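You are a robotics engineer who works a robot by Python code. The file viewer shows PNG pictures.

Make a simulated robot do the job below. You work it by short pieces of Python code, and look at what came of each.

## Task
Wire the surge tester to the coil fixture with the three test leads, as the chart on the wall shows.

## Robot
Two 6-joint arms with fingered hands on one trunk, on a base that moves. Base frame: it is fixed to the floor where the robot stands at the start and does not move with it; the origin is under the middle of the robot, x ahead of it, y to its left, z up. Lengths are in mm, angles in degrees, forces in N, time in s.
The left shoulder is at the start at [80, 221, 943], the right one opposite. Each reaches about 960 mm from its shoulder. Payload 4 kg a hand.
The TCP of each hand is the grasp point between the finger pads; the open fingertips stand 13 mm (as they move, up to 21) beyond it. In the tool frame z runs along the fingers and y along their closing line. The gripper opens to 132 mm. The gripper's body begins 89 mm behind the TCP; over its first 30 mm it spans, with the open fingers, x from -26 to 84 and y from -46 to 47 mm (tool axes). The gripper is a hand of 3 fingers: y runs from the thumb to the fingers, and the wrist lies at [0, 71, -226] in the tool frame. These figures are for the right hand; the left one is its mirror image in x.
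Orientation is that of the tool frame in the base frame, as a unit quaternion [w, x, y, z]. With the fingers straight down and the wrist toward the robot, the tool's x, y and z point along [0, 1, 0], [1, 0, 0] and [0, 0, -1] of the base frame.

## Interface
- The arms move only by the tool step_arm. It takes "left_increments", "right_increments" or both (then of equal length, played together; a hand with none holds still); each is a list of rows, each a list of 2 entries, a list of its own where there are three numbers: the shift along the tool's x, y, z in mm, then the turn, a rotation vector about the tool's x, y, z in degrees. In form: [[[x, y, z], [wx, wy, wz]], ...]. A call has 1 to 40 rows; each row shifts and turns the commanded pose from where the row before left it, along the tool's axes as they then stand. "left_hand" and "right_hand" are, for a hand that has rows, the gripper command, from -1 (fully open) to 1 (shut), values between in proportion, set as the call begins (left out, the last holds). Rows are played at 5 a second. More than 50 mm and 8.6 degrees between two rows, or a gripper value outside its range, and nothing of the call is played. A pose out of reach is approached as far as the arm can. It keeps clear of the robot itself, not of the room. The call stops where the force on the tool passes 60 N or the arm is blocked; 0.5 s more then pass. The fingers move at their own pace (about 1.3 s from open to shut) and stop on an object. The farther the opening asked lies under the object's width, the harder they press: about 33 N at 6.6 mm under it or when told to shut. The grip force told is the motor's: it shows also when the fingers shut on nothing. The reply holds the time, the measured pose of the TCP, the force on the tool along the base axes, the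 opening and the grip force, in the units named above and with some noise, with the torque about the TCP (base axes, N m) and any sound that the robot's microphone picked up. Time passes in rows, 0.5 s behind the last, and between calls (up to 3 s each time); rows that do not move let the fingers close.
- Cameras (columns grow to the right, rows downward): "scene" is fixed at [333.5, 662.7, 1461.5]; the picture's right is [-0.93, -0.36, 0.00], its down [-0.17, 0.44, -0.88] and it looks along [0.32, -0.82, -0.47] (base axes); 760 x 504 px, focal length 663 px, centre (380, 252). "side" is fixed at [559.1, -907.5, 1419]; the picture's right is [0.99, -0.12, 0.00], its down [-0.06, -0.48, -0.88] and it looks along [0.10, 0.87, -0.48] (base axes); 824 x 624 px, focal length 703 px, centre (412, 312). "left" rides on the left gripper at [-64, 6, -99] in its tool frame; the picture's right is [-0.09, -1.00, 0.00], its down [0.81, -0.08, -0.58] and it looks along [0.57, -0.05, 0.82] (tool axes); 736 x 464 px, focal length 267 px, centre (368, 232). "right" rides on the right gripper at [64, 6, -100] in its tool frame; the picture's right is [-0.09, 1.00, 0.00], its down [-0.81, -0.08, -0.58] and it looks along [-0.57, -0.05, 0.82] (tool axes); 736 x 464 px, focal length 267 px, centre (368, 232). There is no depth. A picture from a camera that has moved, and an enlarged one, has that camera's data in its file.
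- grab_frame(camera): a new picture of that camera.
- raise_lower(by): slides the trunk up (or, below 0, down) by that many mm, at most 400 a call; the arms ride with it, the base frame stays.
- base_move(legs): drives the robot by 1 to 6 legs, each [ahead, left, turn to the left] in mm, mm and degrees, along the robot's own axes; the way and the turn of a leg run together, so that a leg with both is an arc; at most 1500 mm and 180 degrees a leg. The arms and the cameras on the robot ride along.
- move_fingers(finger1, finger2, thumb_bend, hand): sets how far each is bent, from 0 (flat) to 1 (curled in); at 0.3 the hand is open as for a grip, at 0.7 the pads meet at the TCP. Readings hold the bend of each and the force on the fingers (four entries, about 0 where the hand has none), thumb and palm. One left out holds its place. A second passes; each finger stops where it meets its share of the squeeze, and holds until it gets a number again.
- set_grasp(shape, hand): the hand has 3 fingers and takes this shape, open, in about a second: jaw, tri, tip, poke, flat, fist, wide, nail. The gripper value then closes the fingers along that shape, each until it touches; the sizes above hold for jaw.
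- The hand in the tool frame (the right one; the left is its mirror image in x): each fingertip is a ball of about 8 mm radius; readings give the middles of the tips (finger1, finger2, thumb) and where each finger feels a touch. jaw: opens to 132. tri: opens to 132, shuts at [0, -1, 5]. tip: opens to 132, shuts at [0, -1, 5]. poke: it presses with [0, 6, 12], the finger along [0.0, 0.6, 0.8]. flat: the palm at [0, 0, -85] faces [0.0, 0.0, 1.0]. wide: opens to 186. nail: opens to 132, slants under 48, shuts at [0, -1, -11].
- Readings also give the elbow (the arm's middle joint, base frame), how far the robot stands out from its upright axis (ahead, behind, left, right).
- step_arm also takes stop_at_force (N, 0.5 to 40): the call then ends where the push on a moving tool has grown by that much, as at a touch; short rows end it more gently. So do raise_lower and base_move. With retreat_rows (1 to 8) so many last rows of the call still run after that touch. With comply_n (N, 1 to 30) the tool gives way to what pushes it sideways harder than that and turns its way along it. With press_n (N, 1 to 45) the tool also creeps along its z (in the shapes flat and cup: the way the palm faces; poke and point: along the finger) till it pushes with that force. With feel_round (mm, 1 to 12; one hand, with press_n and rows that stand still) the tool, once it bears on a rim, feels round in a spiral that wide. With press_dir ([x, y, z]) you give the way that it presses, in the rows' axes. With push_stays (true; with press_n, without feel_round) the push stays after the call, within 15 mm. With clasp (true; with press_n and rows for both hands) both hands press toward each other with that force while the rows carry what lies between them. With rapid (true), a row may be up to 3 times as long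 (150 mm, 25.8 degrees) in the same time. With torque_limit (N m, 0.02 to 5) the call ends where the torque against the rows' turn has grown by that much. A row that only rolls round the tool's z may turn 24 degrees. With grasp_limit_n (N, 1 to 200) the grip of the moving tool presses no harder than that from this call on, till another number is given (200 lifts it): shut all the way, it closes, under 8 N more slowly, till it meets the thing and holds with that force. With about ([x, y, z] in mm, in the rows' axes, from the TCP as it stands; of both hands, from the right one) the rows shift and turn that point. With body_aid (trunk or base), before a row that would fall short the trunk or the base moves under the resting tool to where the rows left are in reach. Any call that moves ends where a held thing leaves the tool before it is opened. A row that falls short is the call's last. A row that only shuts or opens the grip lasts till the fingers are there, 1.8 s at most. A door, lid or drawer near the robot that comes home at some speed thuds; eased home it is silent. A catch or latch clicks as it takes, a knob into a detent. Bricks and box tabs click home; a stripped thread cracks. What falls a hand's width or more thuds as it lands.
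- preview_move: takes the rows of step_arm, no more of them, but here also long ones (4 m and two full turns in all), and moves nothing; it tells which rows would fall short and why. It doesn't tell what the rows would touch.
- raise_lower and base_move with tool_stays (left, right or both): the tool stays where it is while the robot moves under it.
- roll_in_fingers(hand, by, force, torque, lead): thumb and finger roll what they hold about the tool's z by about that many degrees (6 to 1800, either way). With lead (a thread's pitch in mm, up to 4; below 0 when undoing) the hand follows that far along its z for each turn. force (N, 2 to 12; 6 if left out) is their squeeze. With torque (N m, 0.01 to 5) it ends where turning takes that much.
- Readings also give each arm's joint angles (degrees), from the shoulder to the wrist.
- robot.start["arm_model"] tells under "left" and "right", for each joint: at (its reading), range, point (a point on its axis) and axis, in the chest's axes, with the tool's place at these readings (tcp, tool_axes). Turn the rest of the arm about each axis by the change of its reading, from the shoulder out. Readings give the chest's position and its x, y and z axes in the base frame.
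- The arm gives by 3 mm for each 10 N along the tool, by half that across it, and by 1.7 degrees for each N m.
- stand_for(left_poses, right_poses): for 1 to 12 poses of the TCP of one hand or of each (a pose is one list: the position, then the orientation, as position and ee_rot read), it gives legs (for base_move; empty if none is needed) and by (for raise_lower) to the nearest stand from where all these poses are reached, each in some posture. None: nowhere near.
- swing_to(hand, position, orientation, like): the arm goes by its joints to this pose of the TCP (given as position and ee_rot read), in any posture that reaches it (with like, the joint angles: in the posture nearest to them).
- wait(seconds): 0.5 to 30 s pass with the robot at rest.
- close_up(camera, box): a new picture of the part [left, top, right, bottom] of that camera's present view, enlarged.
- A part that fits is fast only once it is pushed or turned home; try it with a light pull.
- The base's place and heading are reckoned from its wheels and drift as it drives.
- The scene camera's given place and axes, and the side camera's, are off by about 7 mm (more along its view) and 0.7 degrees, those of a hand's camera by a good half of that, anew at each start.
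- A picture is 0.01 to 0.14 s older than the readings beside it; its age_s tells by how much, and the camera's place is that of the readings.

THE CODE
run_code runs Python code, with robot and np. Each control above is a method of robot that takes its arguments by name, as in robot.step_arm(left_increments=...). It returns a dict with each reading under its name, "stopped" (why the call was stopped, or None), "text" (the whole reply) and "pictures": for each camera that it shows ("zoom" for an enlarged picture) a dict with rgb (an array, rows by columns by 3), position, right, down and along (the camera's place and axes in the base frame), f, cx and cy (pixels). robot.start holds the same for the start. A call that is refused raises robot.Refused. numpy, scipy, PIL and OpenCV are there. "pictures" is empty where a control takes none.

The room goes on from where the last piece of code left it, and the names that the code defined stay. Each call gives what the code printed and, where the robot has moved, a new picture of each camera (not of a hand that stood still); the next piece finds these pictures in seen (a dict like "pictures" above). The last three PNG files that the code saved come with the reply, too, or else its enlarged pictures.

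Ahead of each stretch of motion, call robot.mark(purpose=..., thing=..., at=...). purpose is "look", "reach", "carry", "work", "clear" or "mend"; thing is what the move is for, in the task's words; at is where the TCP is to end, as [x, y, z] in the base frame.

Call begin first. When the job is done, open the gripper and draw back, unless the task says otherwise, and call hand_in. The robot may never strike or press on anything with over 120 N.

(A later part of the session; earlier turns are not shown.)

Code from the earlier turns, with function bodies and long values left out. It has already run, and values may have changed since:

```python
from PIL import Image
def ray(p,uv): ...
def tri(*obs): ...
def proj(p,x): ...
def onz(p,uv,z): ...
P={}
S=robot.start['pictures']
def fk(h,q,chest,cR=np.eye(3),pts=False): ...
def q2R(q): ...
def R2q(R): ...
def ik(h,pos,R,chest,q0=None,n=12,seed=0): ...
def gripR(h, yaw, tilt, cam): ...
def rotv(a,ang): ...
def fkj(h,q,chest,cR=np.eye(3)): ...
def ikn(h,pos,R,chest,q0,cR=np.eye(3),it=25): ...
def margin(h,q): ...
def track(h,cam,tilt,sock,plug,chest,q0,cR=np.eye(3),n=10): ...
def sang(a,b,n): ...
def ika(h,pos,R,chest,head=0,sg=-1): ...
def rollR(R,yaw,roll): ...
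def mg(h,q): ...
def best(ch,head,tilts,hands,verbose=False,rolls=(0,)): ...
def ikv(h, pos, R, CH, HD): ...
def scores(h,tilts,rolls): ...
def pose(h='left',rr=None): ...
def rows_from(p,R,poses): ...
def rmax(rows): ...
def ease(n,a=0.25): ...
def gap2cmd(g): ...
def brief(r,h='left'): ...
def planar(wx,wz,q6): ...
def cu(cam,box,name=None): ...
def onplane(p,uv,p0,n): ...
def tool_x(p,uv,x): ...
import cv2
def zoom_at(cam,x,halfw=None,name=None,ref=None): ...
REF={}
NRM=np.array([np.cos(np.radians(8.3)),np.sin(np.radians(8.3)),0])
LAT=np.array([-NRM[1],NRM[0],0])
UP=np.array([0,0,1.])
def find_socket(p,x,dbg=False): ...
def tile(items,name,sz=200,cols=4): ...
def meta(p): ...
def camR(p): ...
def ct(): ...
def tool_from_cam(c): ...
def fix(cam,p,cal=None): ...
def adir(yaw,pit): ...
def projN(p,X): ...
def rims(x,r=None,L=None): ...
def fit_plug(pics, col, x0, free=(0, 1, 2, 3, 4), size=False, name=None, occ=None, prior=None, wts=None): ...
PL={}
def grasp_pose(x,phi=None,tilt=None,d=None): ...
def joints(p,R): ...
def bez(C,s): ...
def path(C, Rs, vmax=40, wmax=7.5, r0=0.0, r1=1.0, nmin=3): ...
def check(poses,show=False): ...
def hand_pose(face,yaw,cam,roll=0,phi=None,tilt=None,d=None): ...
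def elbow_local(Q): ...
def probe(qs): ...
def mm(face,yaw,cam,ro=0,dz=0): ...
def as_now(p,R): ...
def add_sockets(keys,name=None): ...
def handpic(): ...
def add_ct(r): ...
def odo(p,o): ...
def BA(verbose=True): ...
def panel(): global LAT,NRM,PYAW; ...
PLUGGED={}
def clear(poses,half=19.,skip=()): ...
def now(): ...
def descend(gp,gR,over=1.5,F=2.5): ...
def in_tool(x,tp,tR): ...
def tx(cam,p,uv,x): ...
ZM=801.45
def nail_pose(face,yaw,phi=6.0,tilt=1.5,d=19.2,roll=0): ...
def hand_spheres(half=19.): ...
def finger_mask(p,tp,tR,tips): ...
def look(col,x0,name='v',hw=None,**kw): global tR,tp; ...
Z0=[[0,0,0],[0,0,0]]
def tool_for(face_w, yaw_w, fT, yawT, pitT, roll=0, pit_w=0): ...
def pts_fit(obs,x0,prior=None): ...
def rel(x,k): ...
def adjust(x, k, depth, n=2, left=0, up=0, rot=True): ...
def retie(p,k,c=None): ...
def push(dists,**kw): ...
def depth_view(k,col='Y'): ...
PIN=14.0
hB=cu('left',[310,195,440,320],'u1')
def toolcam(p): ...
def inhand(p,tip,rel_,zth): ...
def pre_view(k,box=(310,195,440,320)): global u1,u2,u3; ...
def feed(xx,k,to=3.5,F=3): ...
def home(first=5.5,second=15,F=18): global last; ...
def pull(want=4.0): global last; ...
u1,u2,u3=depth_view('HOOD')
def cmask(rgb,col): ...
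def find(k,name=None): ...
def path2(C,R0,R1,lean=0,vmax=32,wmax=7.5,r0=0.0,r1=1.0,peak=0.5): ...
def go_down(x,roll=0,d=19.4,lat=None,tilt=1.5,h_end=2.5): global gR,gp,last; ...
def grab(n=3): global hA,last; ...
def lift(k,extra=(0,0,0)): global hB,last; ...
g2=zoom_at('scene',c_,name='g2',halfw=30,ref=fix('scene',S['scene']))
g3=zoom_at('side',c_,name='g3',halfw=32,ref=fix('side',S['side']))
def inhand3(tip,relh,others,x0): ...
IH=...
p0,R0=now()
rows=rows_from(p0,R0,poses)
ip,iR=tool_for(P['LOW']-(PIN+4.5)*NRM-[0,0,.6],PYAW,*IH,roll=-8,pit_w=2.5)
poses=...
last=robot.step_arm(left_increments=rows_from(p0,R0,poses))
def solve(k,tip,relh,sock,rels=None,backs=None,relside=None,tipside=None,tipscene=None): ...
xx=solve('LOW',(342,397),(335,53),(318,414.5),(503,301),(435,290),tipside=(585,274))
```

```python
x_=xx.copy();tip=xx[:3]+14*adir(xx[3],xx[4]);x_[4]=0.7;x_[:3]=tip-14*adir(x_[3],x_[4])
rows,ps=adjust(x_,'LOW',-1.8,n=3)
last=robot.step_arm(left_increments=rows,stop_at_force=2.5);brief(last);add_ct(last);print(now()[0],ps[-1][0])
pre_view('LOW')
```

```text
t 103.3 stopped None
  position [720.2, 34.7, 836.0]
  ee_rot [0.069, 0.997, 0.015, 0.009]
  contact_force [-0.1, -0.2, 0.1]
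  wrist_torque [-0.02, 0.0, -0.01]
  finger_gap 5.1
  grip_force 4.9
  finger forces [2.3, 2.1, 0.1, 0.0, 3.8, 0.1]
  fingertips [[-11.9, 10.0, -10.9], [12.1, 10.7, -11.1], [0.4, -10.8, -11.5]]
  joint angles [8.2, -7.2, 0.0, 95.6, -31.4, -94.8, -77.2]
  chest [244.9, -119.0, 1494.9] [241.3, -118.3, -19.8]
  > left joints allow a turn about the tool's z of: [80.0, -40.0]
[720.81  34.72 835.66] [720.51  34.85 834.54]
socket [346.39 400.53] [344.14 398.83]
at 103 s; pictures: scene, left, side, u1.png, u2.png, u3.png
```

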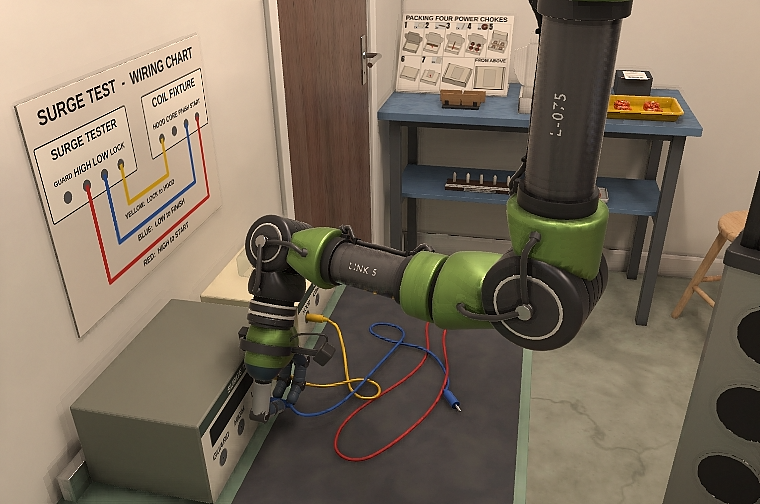

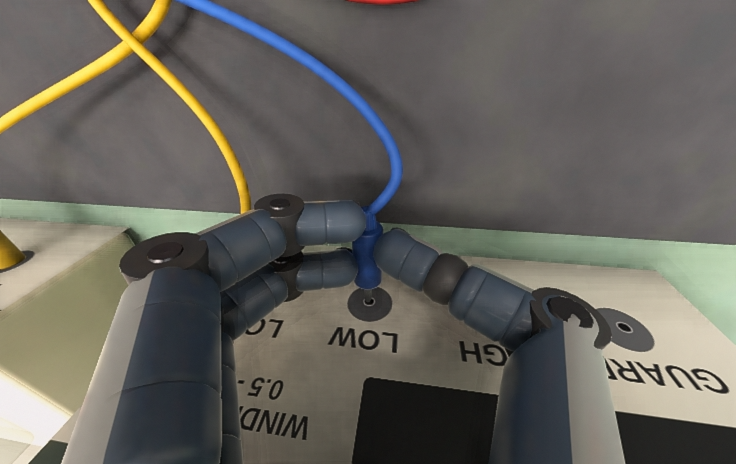

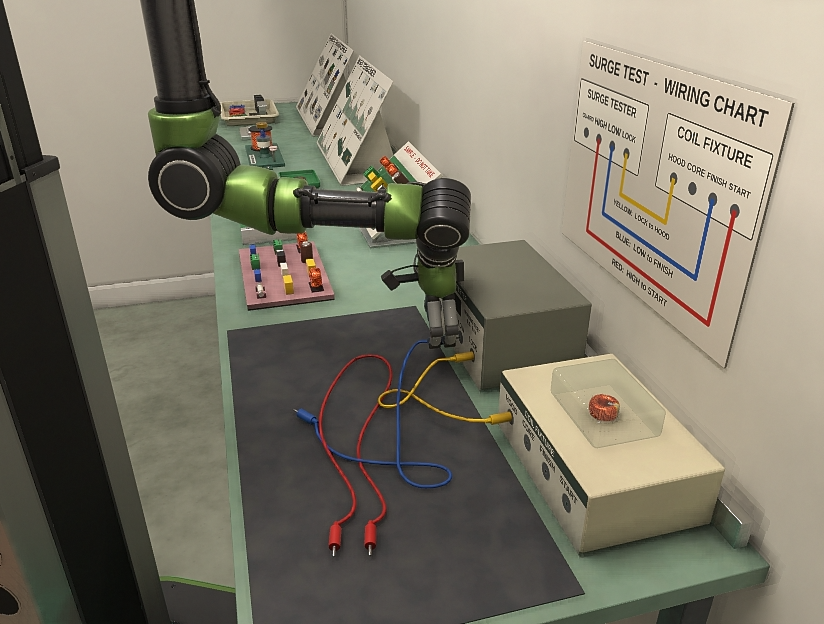

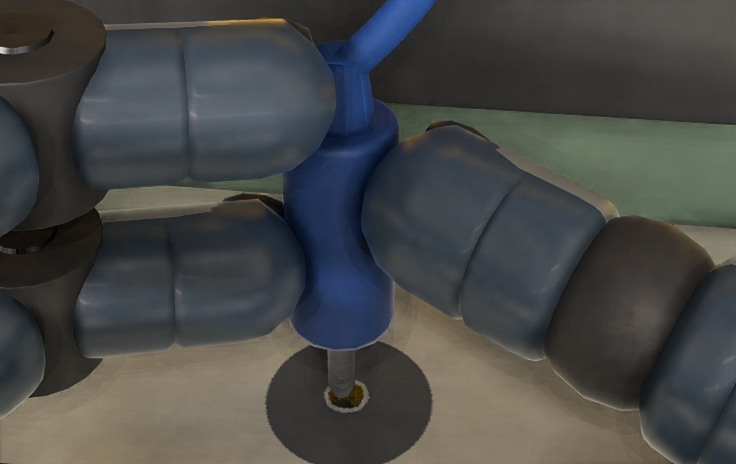

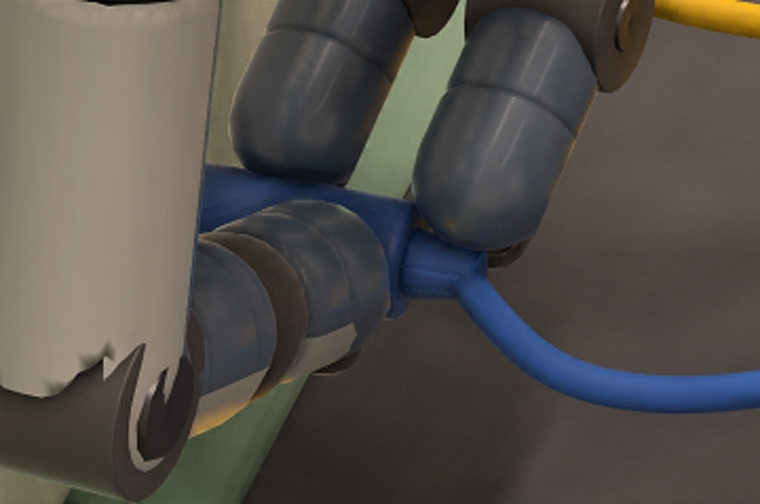

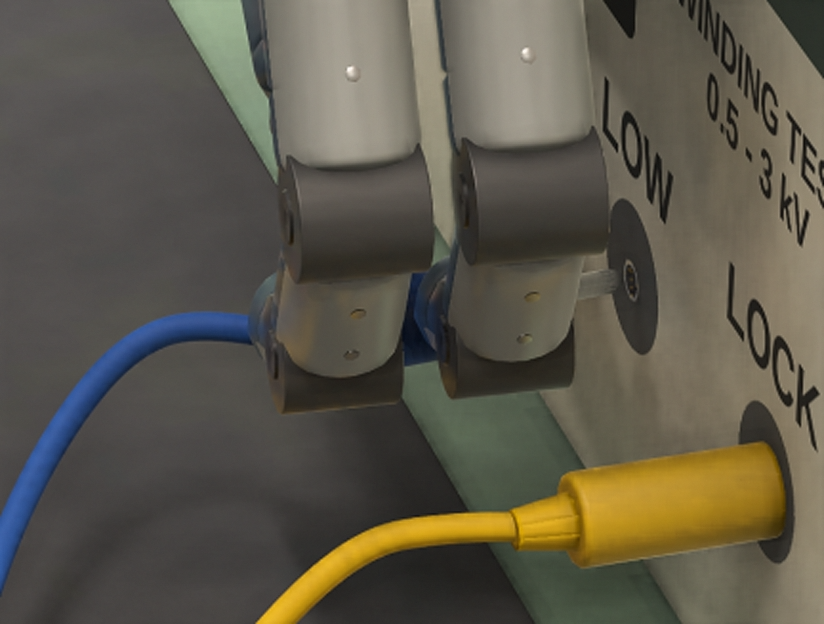

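```python
xx=solve('LOW',(342,398),(335,53),(346.5,396.5),(474,274),(406,263),tipside=(618,280))
t=xx[:3]+14*adir(xx[3],xx[4])-P['LOW'];c=-(t@LAT)*LAT-t[2]*UP;p0,R0=now()
ps=[(p0+c+s*NRM+max(0,s-2.5)*0.12*UP,R0) for s in [0.2,1.2,2.4,3.6,4.8,6]]
robot.mark(purpose='work',thing='blue test lead',at=(p0+c+15.6*NRM).tolist())
last=robot.step_arm(left_increments=rows_from(p0,R0,ps),stop_at_force=3);brief(last);add_ct(last);print(now()[0])
u1,u2,u3=depth_view('LOW')
```

```text
camera shift [ 0.22 -0.25  0.27]
[743.85  38.01 841.81   8.33   3.13] [ 0.22 -0.8   0.36  0.34  1.29  0.24  1.27 -0.19  2.26 -1.16]
tip rel socket: in -1.4 left -0.4 up 1.0 | yaw err 0.1 pitch 3.1
in tool [22.62 -1.68 -6.44] [ 6.13 -3.13]
t 104.9 stopped None
  position [726.6, 35.3, 833.7]
  ee_rot [0.069, 0.997, 0.015, 0.009]
  contact_force [-2.8, -1.3, -0.1]
  wrist_torque [0.0, -0.01, 0.01]
  finger_gap 5.1
  grip_force 4.9
  finger forces [2.1, 2.6, 0.0, 0.0, 4.3, 0.0]
  fingertips [[-11.9, 10.0, -10.9], [12.1, 10.7, -11.1], [-0.2, -11.2, -13.2]]
  joint angles [8.5, -6.3, 0.0, 94.4, -31.4, -94.5, -77.5]
  chest [244.3, -119.1, 1494.9] [241.2, -118.3, -19.8]
  > left joints allow a turn about the tool's z of: [80.0, -40.0]
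[726.63  35.39 833.93]
relief end when home: scene [459.25 263.88] per mm [9.91 1.47] side [280.68 330.96]
at 105 s; pictures: scene, left, side, u1.png, u2.png, u3.png
```

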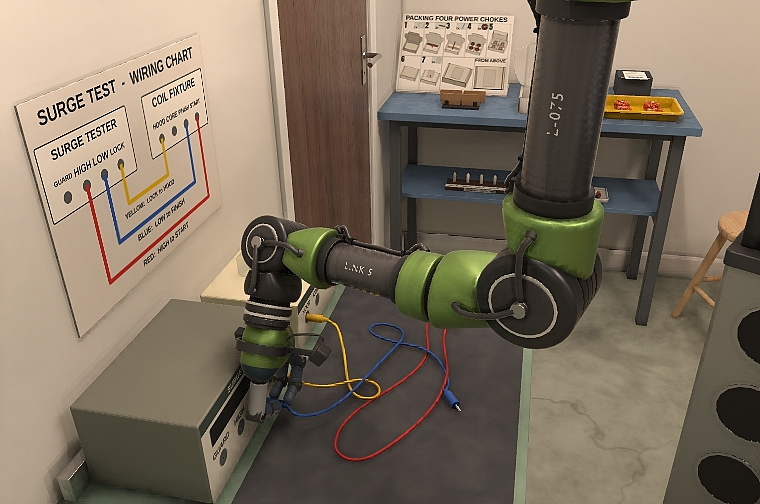

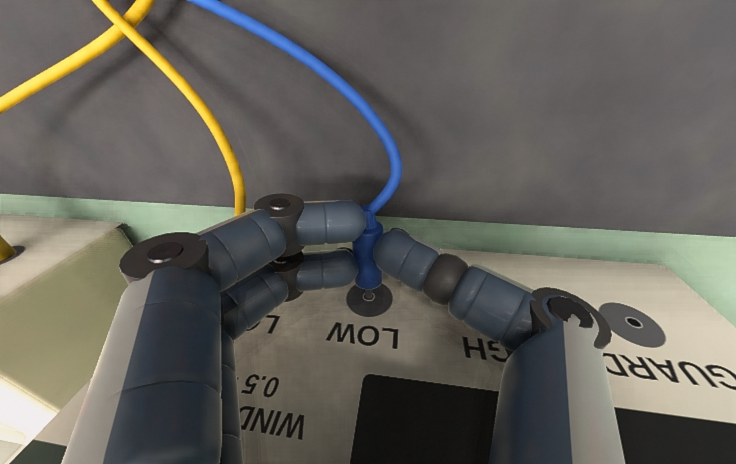

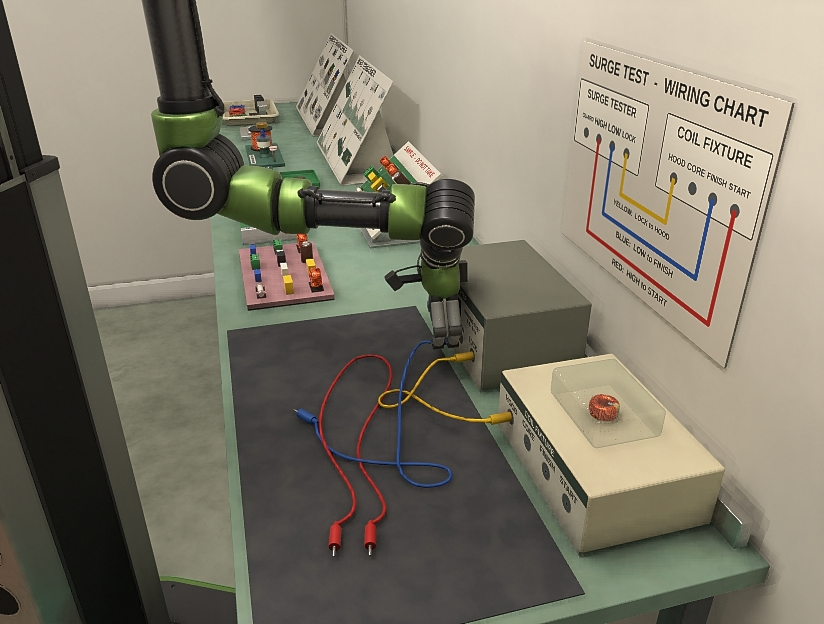

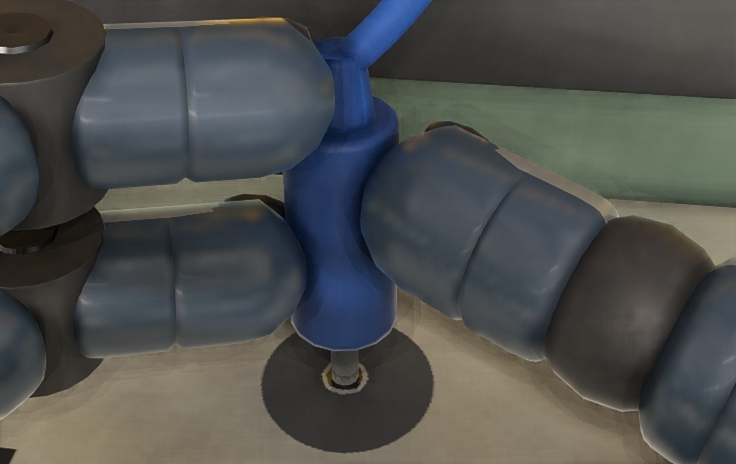

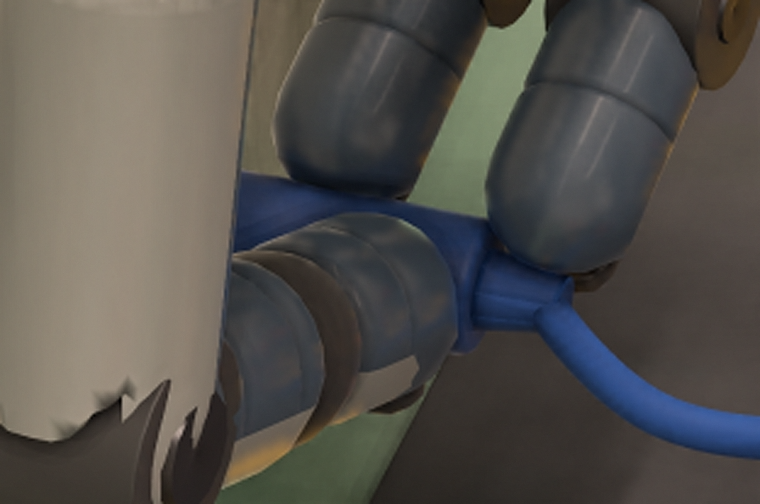

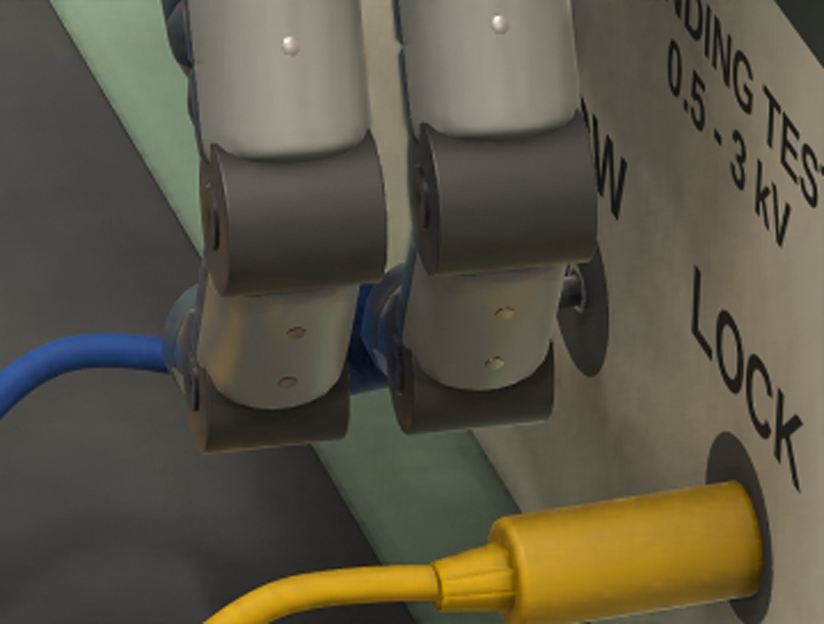

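```python
def home(first=5.0,second=14,F=18,up=0,left=0):
    global last
    p0,R0=now();v=first*NRM+up*UP+left*LAT
    last=robot.step_arm(left_increments=rows_from(p0,R0,[(p0+s*v,R0) for s in (.33,.67,1)]),stop_at_force=5);print(last['stopped'],last['left_position'],last['left_contact_force'])
    last=push([0]+list(np.linspace(0,second,8)[1:]),stop_at_force=F,left_hand=1,grasp_limit_n=16);brief(last);print(now()[0])
home(first=4.5,up=2.0)
u1,u2,u3=depth_view('LOW')
```

```text
None [729.3, 36.8, 835.5] [-6.1, -2.1, 1.2]
t 108.3 stopped stopped in row 8 (left hand): the force on the tool changed by as much as was asked; the commanded pose now lies on the row's line, as far along as the tool got
  position [732.4, 37.9, 835.7]
  ee_rot [0.069, 0.998, 0.016, 0.001]
  contact_force [-6.0, -1.2, 2.2]
  wrist_torque [0.02, -0.01, 0.01]
  finger_gap 4.1
  grip_force 16.3
  finger forces [12.4, 7.2, 0.0, 0.1, 15.2, 0.0]
  fingertips [[-11.9, 10.0, -10.9], [12.1, 10.7, -11.1], [-0.2, -8.0, -12.2]]
  joint angles [9.1, -4.8, 0.0, 93.3, -31.4, -95.2, -78.5]
  chest [244.5, -118.5, 1494.8] [241.6, -118.2, -19.8]
  > left joints allow a turn about the tool's z of: [80.0, -40.0]
  > stopped in row 8 (left hand): the force on the tool changed by as much as was asked; the commanded pose now lies on the row's line, as far along as the tool got
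[733.79  37.89 835.87]
relief end when home: scene [459.25 263.88] per mm [9.91 1.47] side [280.68 330.96]
at 108 s; pictures: scene, left, side, u1.png, u2.png, u3.png
```

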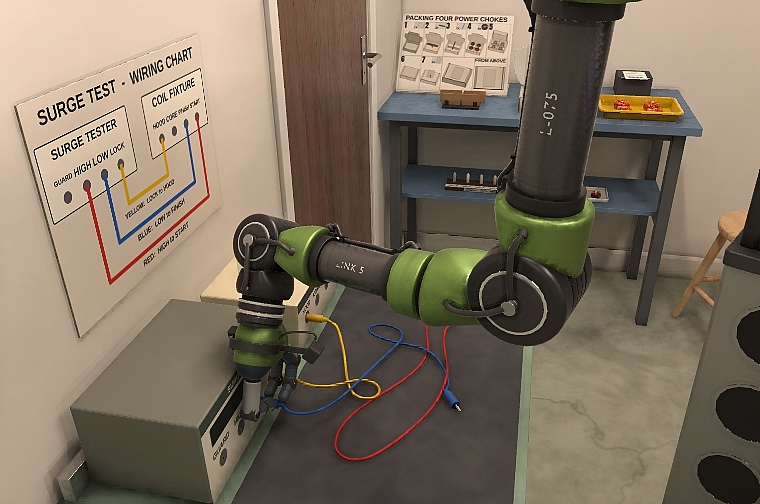

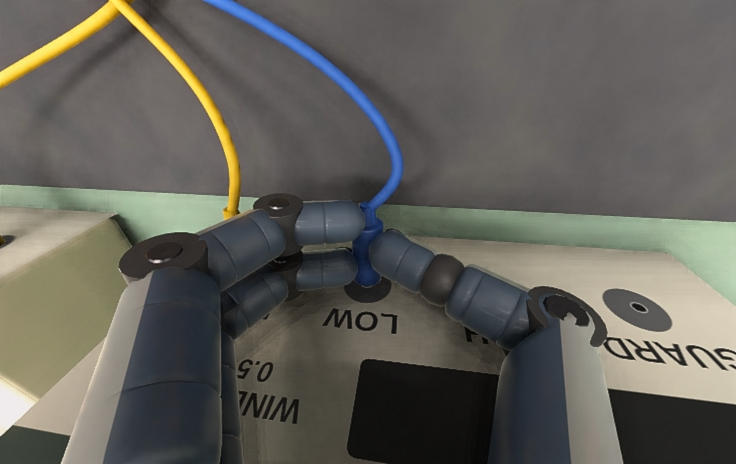

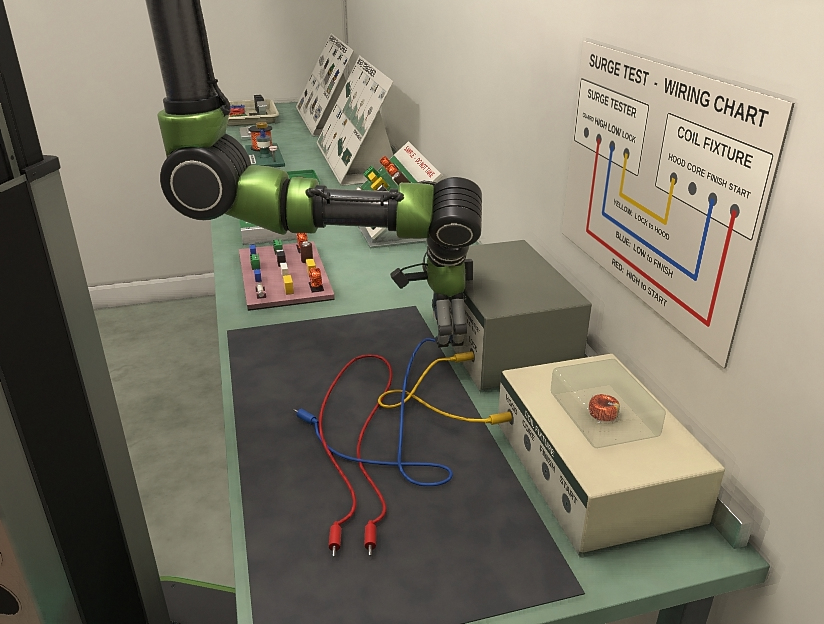

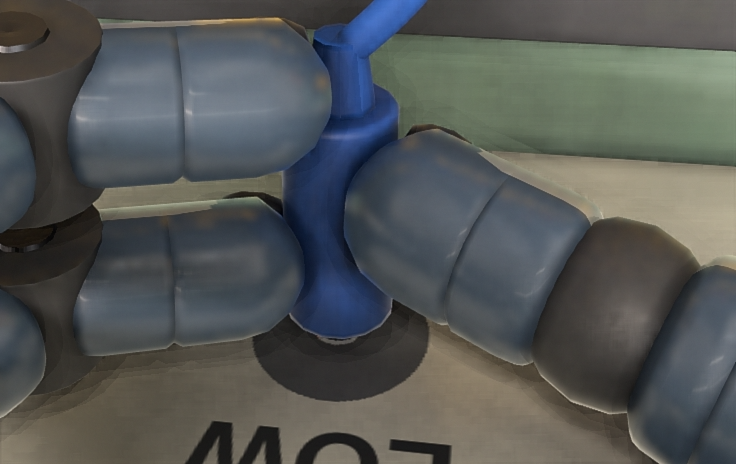

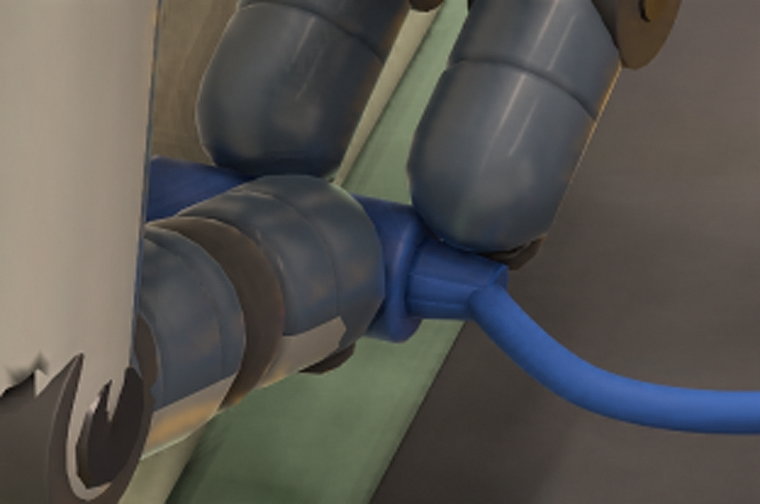

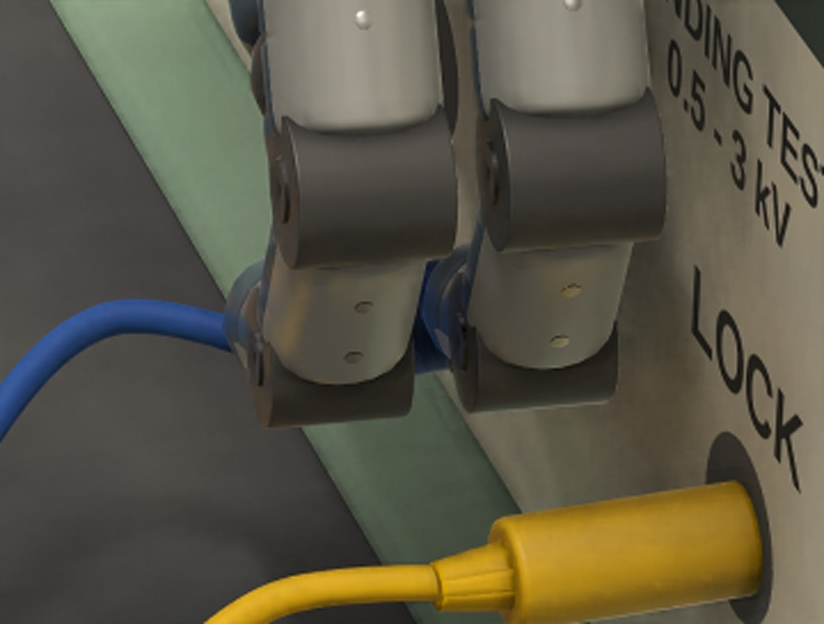

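```python
p0,R0=now();ps=[(p0+u*UP+s*NRM,R0) for u,s in [(1.5,-0.5),(3,-0.5),(3,1),(3,3),(3,5),(3,7),(3,9),(3,10.5),(3,12)]]
last=robot.step_arm(left_increments=rows_from(p0,R0,ps),stop_at_force=17);brief(last);print(now()[0])
u1,u2,u3=depth_view('LOW')
```

```text
t 110.9 stopped stopped in row 9 (left hand): the force on the tool changed by as much as was asked; the commanded pose now lies on the row's line, as far along as the tool got
  position [737.0, 38.1, 837.6]
  ee_rot [0.067, 0.997, 0.019, 0.009]
  contact_force [-6.4, -1.0, 0.1]
  wrist_torque [0.1, -0.25, 0.2]
  finger_gap 4.0
  grip_force 15.9
  finger forces [11.6, 6.9, 0.0, 0.1, 14.6, 3.1]
  fingertips [[-11.9, 10.0, -10.9], [12.1, 10.9, -10.4], [-0.2, -8.0, -12.2]]
  joint angles [9.1, -4.8, 0.0, 93.5, -31.7, -94.8, -77.9]
  chest [244.6, -118.5, 1494.8] [241.6, -118.2, -19.8]
  > left joints allow a turn about the tool's z of: [80.0, -40.0]
  > heard: snap
  > stopped in row 9 (left hand): the force on the tool changed by as much as was asked; the commanded pose now lies on the row's line, as far along as the tool got
[737.67  37.71 837.62]
relief end when home: scene [459.25 263.88] per mm [9.91 1.47] side [280.68 330.96]
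at 111 s; pictures: scene, left, side, u1.png, u2.png, u3.png
```

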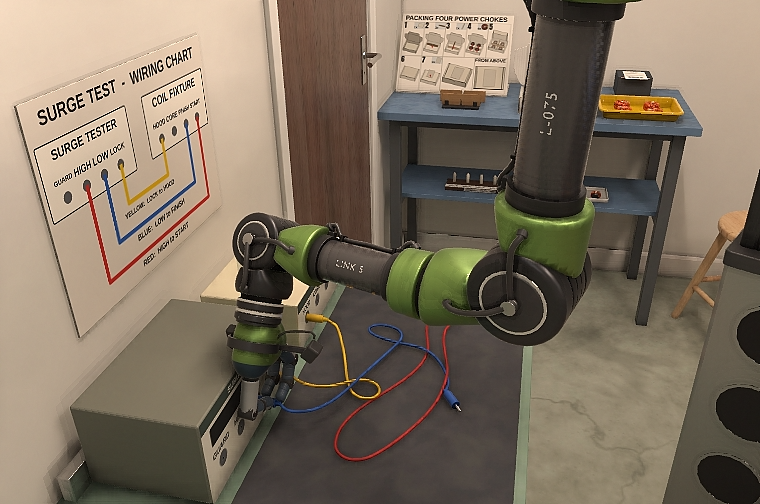

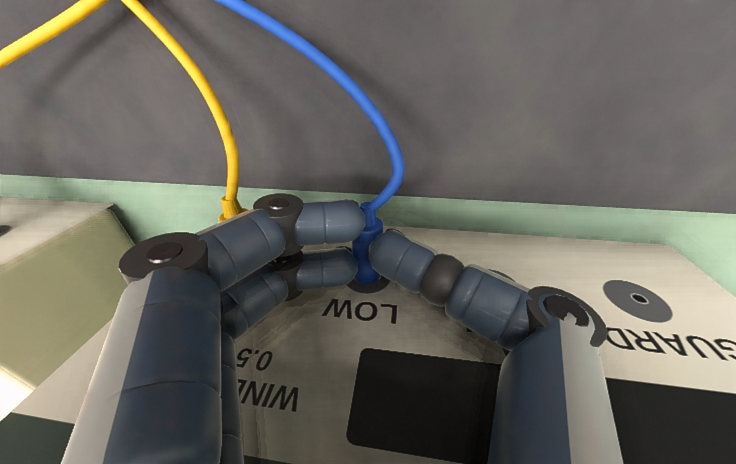

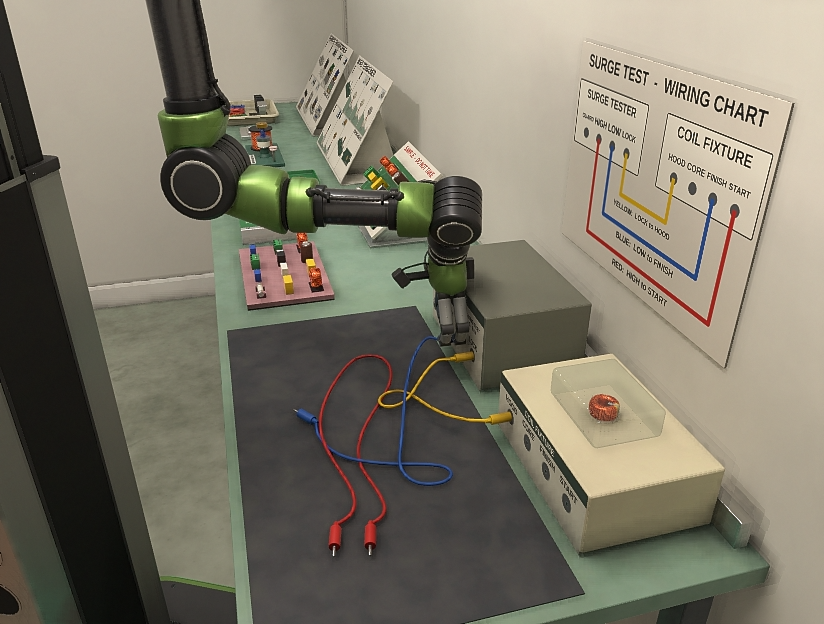

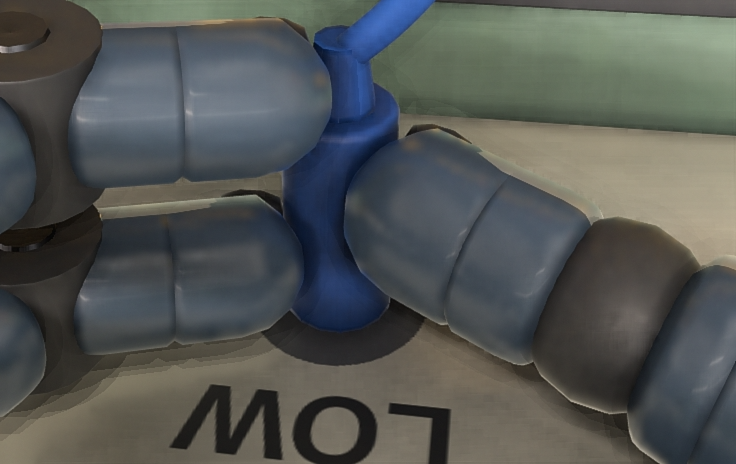

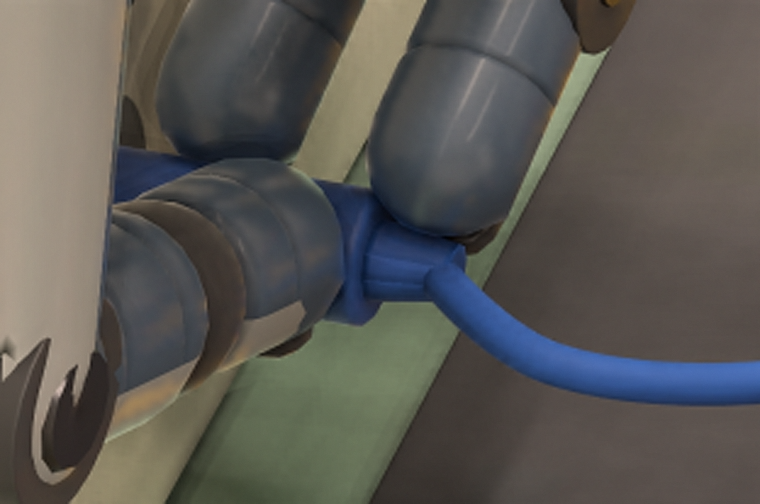

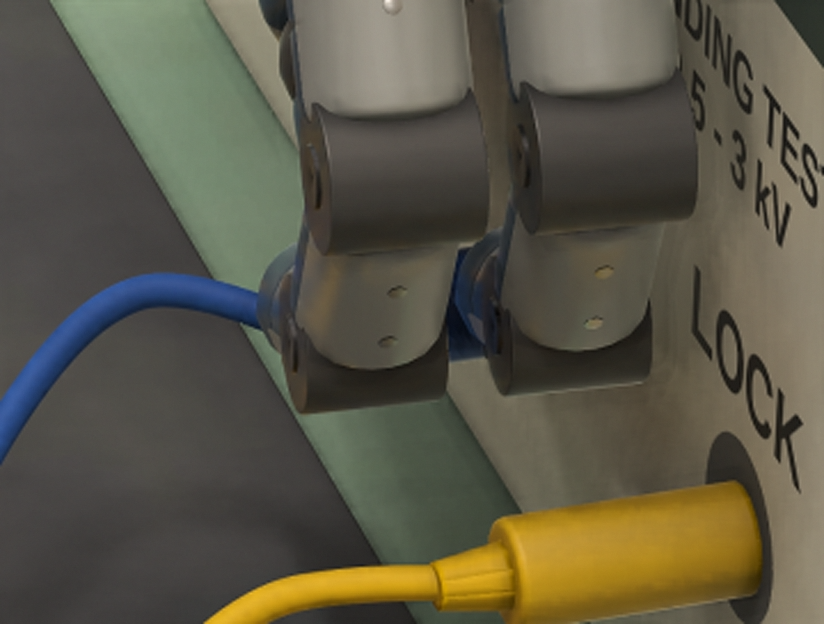

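```python
last=push([-1.5,-3,-4.3,-5.2,-5.2,-5.2],stop_at_force=11.5);brief(last);print(now()[0])
u1,u2,u3=depth_view('LOW')
PLUGGED['LOW']='B'
```

```text
t 112.3 stopped None
  position [737.2, 38.0, 838.5]
  ee_rot [0.069, 0.997, 0.017, 0.01]
  contact_force [5.5, 1.0, -2.2]
  wrist_torque [0.03, 0.0, 0.08]
  finger_gap 4.0
  grip_force 15.8
  finger forces [6.7, 6.5, 0.0, 0.0, 14.7, 0.6]
  fingertips [[-11.9, 10.0, -10.9], [12.1, 10.9, -10.4], [-0.2, -8.0, -12.2]]
  joint angles [9.1, -5.0, 0.0, 94.1, -31.6, -95.0, -78.2]
  chest [245.8, -118.0, 1494.0] [241.3, -118.3, -19.8]
  > left joints allow a turn about the tool's z of: [80.0, -40.0]
[737.42  38.44 838.6 ]
relief end when home: scene [459.25 263.88] per mm [9.91 1.47] side [280.68 330.96]
at 112 s; pictures: scene, side, u1.png, u2.png, u3.png
```

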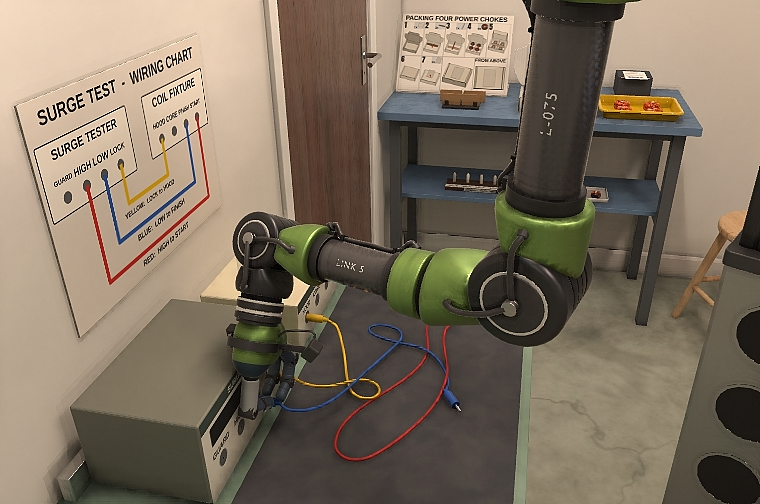

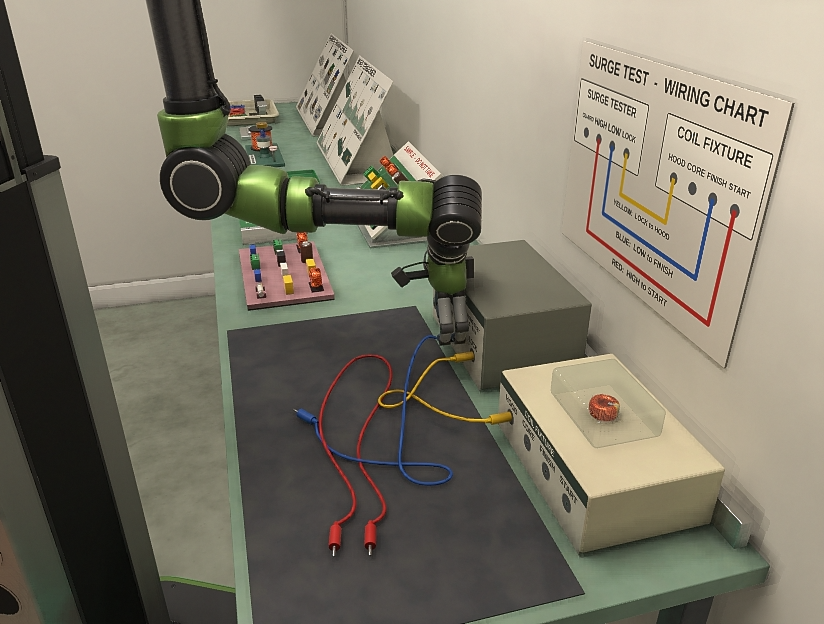

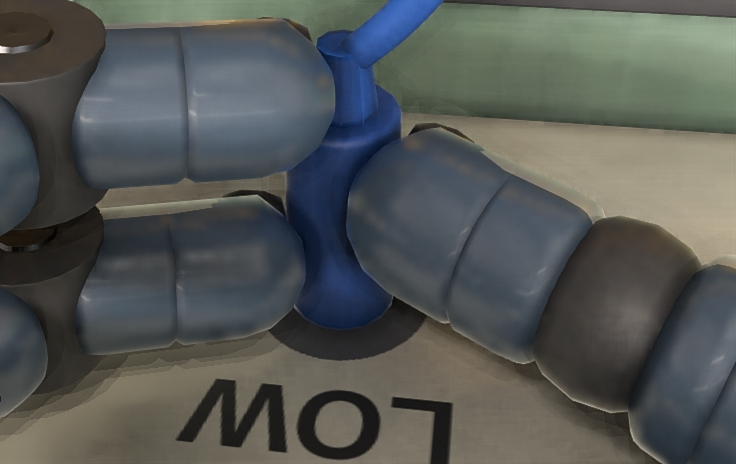

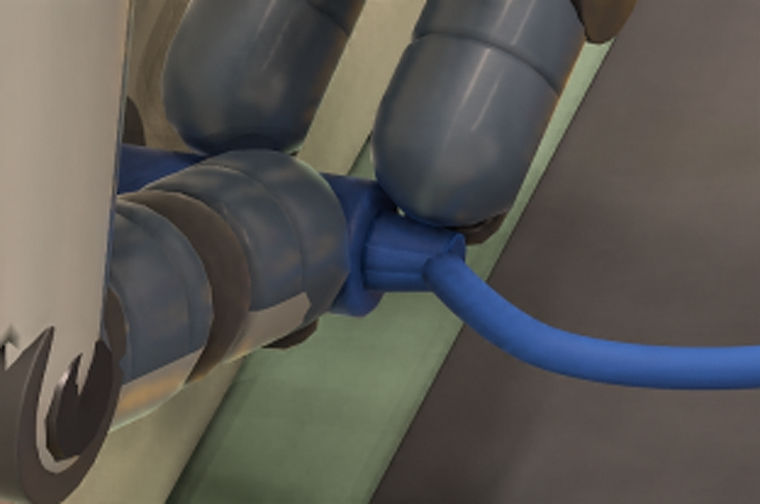

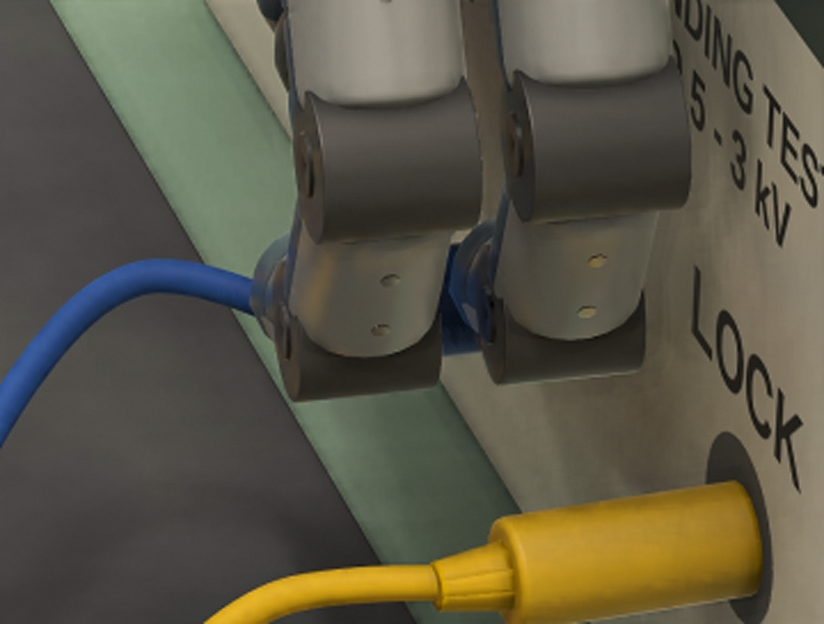

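```python
def top_view(name='top'):
    p=fix('side',cu('side',[215,290,615,593]));xs=np.arange(400,840,.7);ys=np.arange(200,-420,-.7)
    X,Y=np.meshgrid(xs,ys);uv=projN(p,np.c_[X.ravel(),Y.ravel(),np.full(X.size,ZM+2)]).astype(np.float32)
    im=cv2.remap(p['rgb'],uv[:,0].reshape(X.shape),uv[:,1].reshape(X.shape),cv2.INTER_LINEAR).copy()
    for x_ in range(400,840,100): u=int((x_-400)/.7);cv2.line(im,(u,0),(u,im.shape[0]),(160,160,160),1);cv2.putText(im,str(x_),(u+2,12),0,.4,(255,255,255))
    for y_ in range(200,-420,-100): v=int((200-y_)/.7);cv2.line(im,(0,v),(im.shape[1],v),(160,160,160),1);cv2.putText(im,str(y_),(2,v+24),0,.4,(255,255,255))
    Image.fromarray(im).save(name+'.png')
top_view()
sd=fix('side',S['side'])
for tr in [[(338,522),(352,512),(355,497),(345,475),(328,450),(320,425),(325,400),(338,375),(355,358),(372,355)],[(372,355),(386,360),(391,375),(385,395),(370,420),(360,445),(360,465),(375,490),(385,510),(380,519),(372,521)]]:
    W=np.array([onz(sd,uv,ZM+2) for uv in tr]);print(W[:,:2].round().tolist(),np.linalg.norm(np.diff(W,axis=0),axis=1).sum())
find('R2');find('R1');find('B1')
```

```text
[[551.0, -293.0], [568.0, -279.0], [573.0, -255.0], [562.0, -214.0], [542.0, -162.0], [532.0, -107.0], [540.0, -48.0], [561.0, 15.0], [590.0, 61.0], [618.0, 67.0]] 410.3415578831755
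[[618.0, 67.0], [640.0, 49.0], [643.0, 5.0], [629.0, -47.0], [602.0, -104.0], [585.0, -157.0], [582.0, -197.0], [598.0, -246.0], [607.0, -281.0], [600.0, -295.0], [590.0, -297.0]] 397.57890692926827
R2 [ 545.47 -339.91  813.71  -95.36    2.29] 0.059038981123920656 [0, 104]
R1 [ 586.12 -310.67  777.27  -96.96   -6.22] 0.1499314509749558 [11, 94]
B1 [503.53 -82.   808.53 134.94  -0.28] 0.2074443828353066 [89, 104]
at 112 s; pictures: top.png
```

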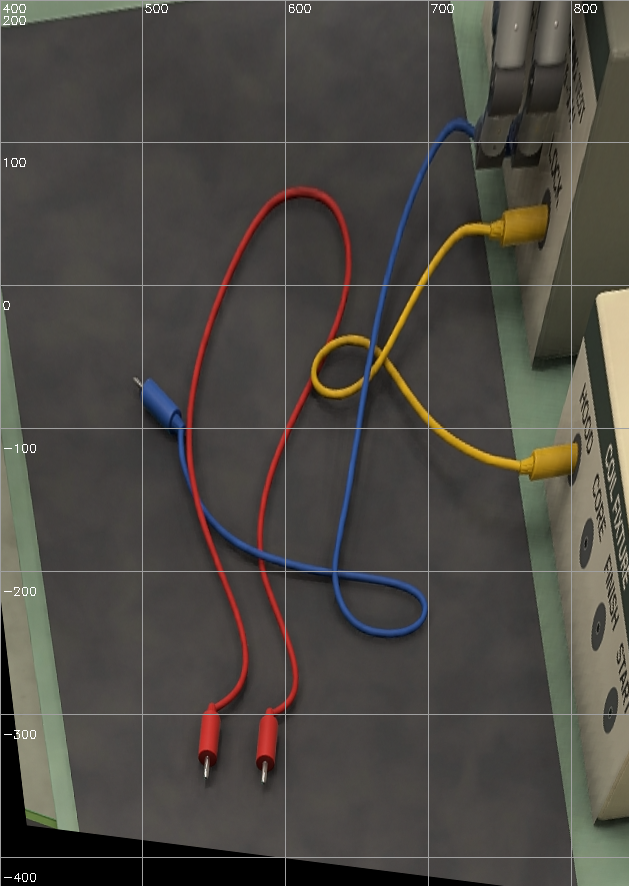

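```python
for k,x0 in [('R2',[545,-335,808,-95.3,0]),('R1',[585.5,-339,808,-95.3,0])]:
    PL[k],e,n=fit_plug([fix(c,REF['R',c]) for c in ['scene','side']],'R',x0);print(k,PL[k],e,n)
gp,gR=nail_pose(np.r_[PL['R2'][:2],ZM+6.5],PL['R2'][3],tilt=4,d=19.0);p0,R0=now();pre=gp+[0,0,22]
poses=path2([p0,p0+[0,0,45]-10*NRM,p0+[-90,-40,45],pre+[20,90,60],pre+[0,0,30],pre],R0,gR,lean=0,vmax=36,r0=0.14,r1=0.9);check(poses);clear(poses[1:],20)
rows=rows_from(p0,R0,poses);t=robot.preview_move(left_increments=rows)['text'];print(rmax(rows),t)
if t.startswith('every'):
    robot.mark(purpose='clear',thing='blue test lead',at=poses[2][0].tolist())
    last=robot.step_arm(left_increments=[Z0],left_hand=gap2cmd(23));brief(last)
    p0,R0=now();rows=rows_from(p0,R0,poses)
    robot.mark(purpose='reach',thing='red test lead',at=gp.tolist())
    last=robot.step_arm(left_increments=rows);brief(last);add_ct(last);print(now()[0],pre)
    x,pics=look('R',PL['R2'])
```

```text
R2 [ 545.26 -335.4   808.43  -95.72    0.25] 0.08403898391160654 [102, 104]
R1 [ 585.6  -338.96  808.65  -95.24    1.18] 0.075057750408834 [102, 104]
n 23 margin 16 max step [5. 2. 4. 1. 3. 3.] end [ -56.   -2.   87.  -37.  -66. -105.] min|q6| 66
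clearance {'mat': (24.1, 21), 'tester': (15.3, 0), 'fixture': (108.4, 1), 'hood': (161.3, 12), 'LOCK': (26.2, 0), 'HOOD': (113.5, 12), 'LOW': (15.8, 0)}
(np.float64(21.40635681075746), np.float64(5.8027005691139495)) every row is in reach
left fingertips at the last pose, as now bent (base frame): [[537.0, -302.0, 835.0], [531.0, -325.0, 836.0], [553.0, -318.0, 838.0]]
t 114.5 stopped None
  position [736.6, 37.8, 839.4]
  ee_rot [0.069, 0.997, 0.018, 0.01]
  contact_force [-1.3, -0.3, 0.3]
  wrist_torque [0.01, -0.03, -0.03]
  finger_gap 23.2
  grip_force 0.1
  finger forces [0.0, 0.0, 0.0, 0.1, 0.0, 0.3]
  fingertips [[-11.7, 20.1, -9.7], [11.9, 18.9, -10.6], [0.5, -21.3, -11.8]]
  joint angles [9.1, -4.9, 0.0, 93.9, -31.6, -95.1, -78.1]
  chest [245.2, -119.1, 1495.2] [241.3, -118.3, -19.8]
  > left joints allow a turn about the tool's z of: [80.0, -40.0]
t 119.8 stopped None
  position [543.2, -315.8, 824.6]
  ee_rot [-0.028, -0.63, 0.776, -0.02]
  contact_force [-0.1, 0.2, -1.2]
  wrist_torque [0.02, -0.02, 0.01]
  finger_gap 22.9
  grip_force 0.0
  finger forces [0.0, 0.1, 0.0, 0.0, 0.0, 0.0]
  fingertips [[-11.7, 20.1, -9.7], [11.9, 18.9, -10.6], [0.5, -21.3, -11.8]]
  joint angles [-56.5, -2.7, 0.0, 87.8, -37.0, -67.0, -105.0]
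  chest [243.8, -119.5, 1493.3] [241.2, -118.3, -19.8]
  > left joints allow a turn about the tool's z of: [50.0, -90.0]
[ 543.92 -316.36  824.76] [ 548.26 -315.63  822.66]
plug [ 545.41 -335.63  808.27  -95.48    0.2 ] res 0.13 [108, 83, 104] | in tool: face [16.95 -4.7  17.84] yaw 6.5 pitch 3.7
at 120 s; pictures: scene, left, side, v.png
```

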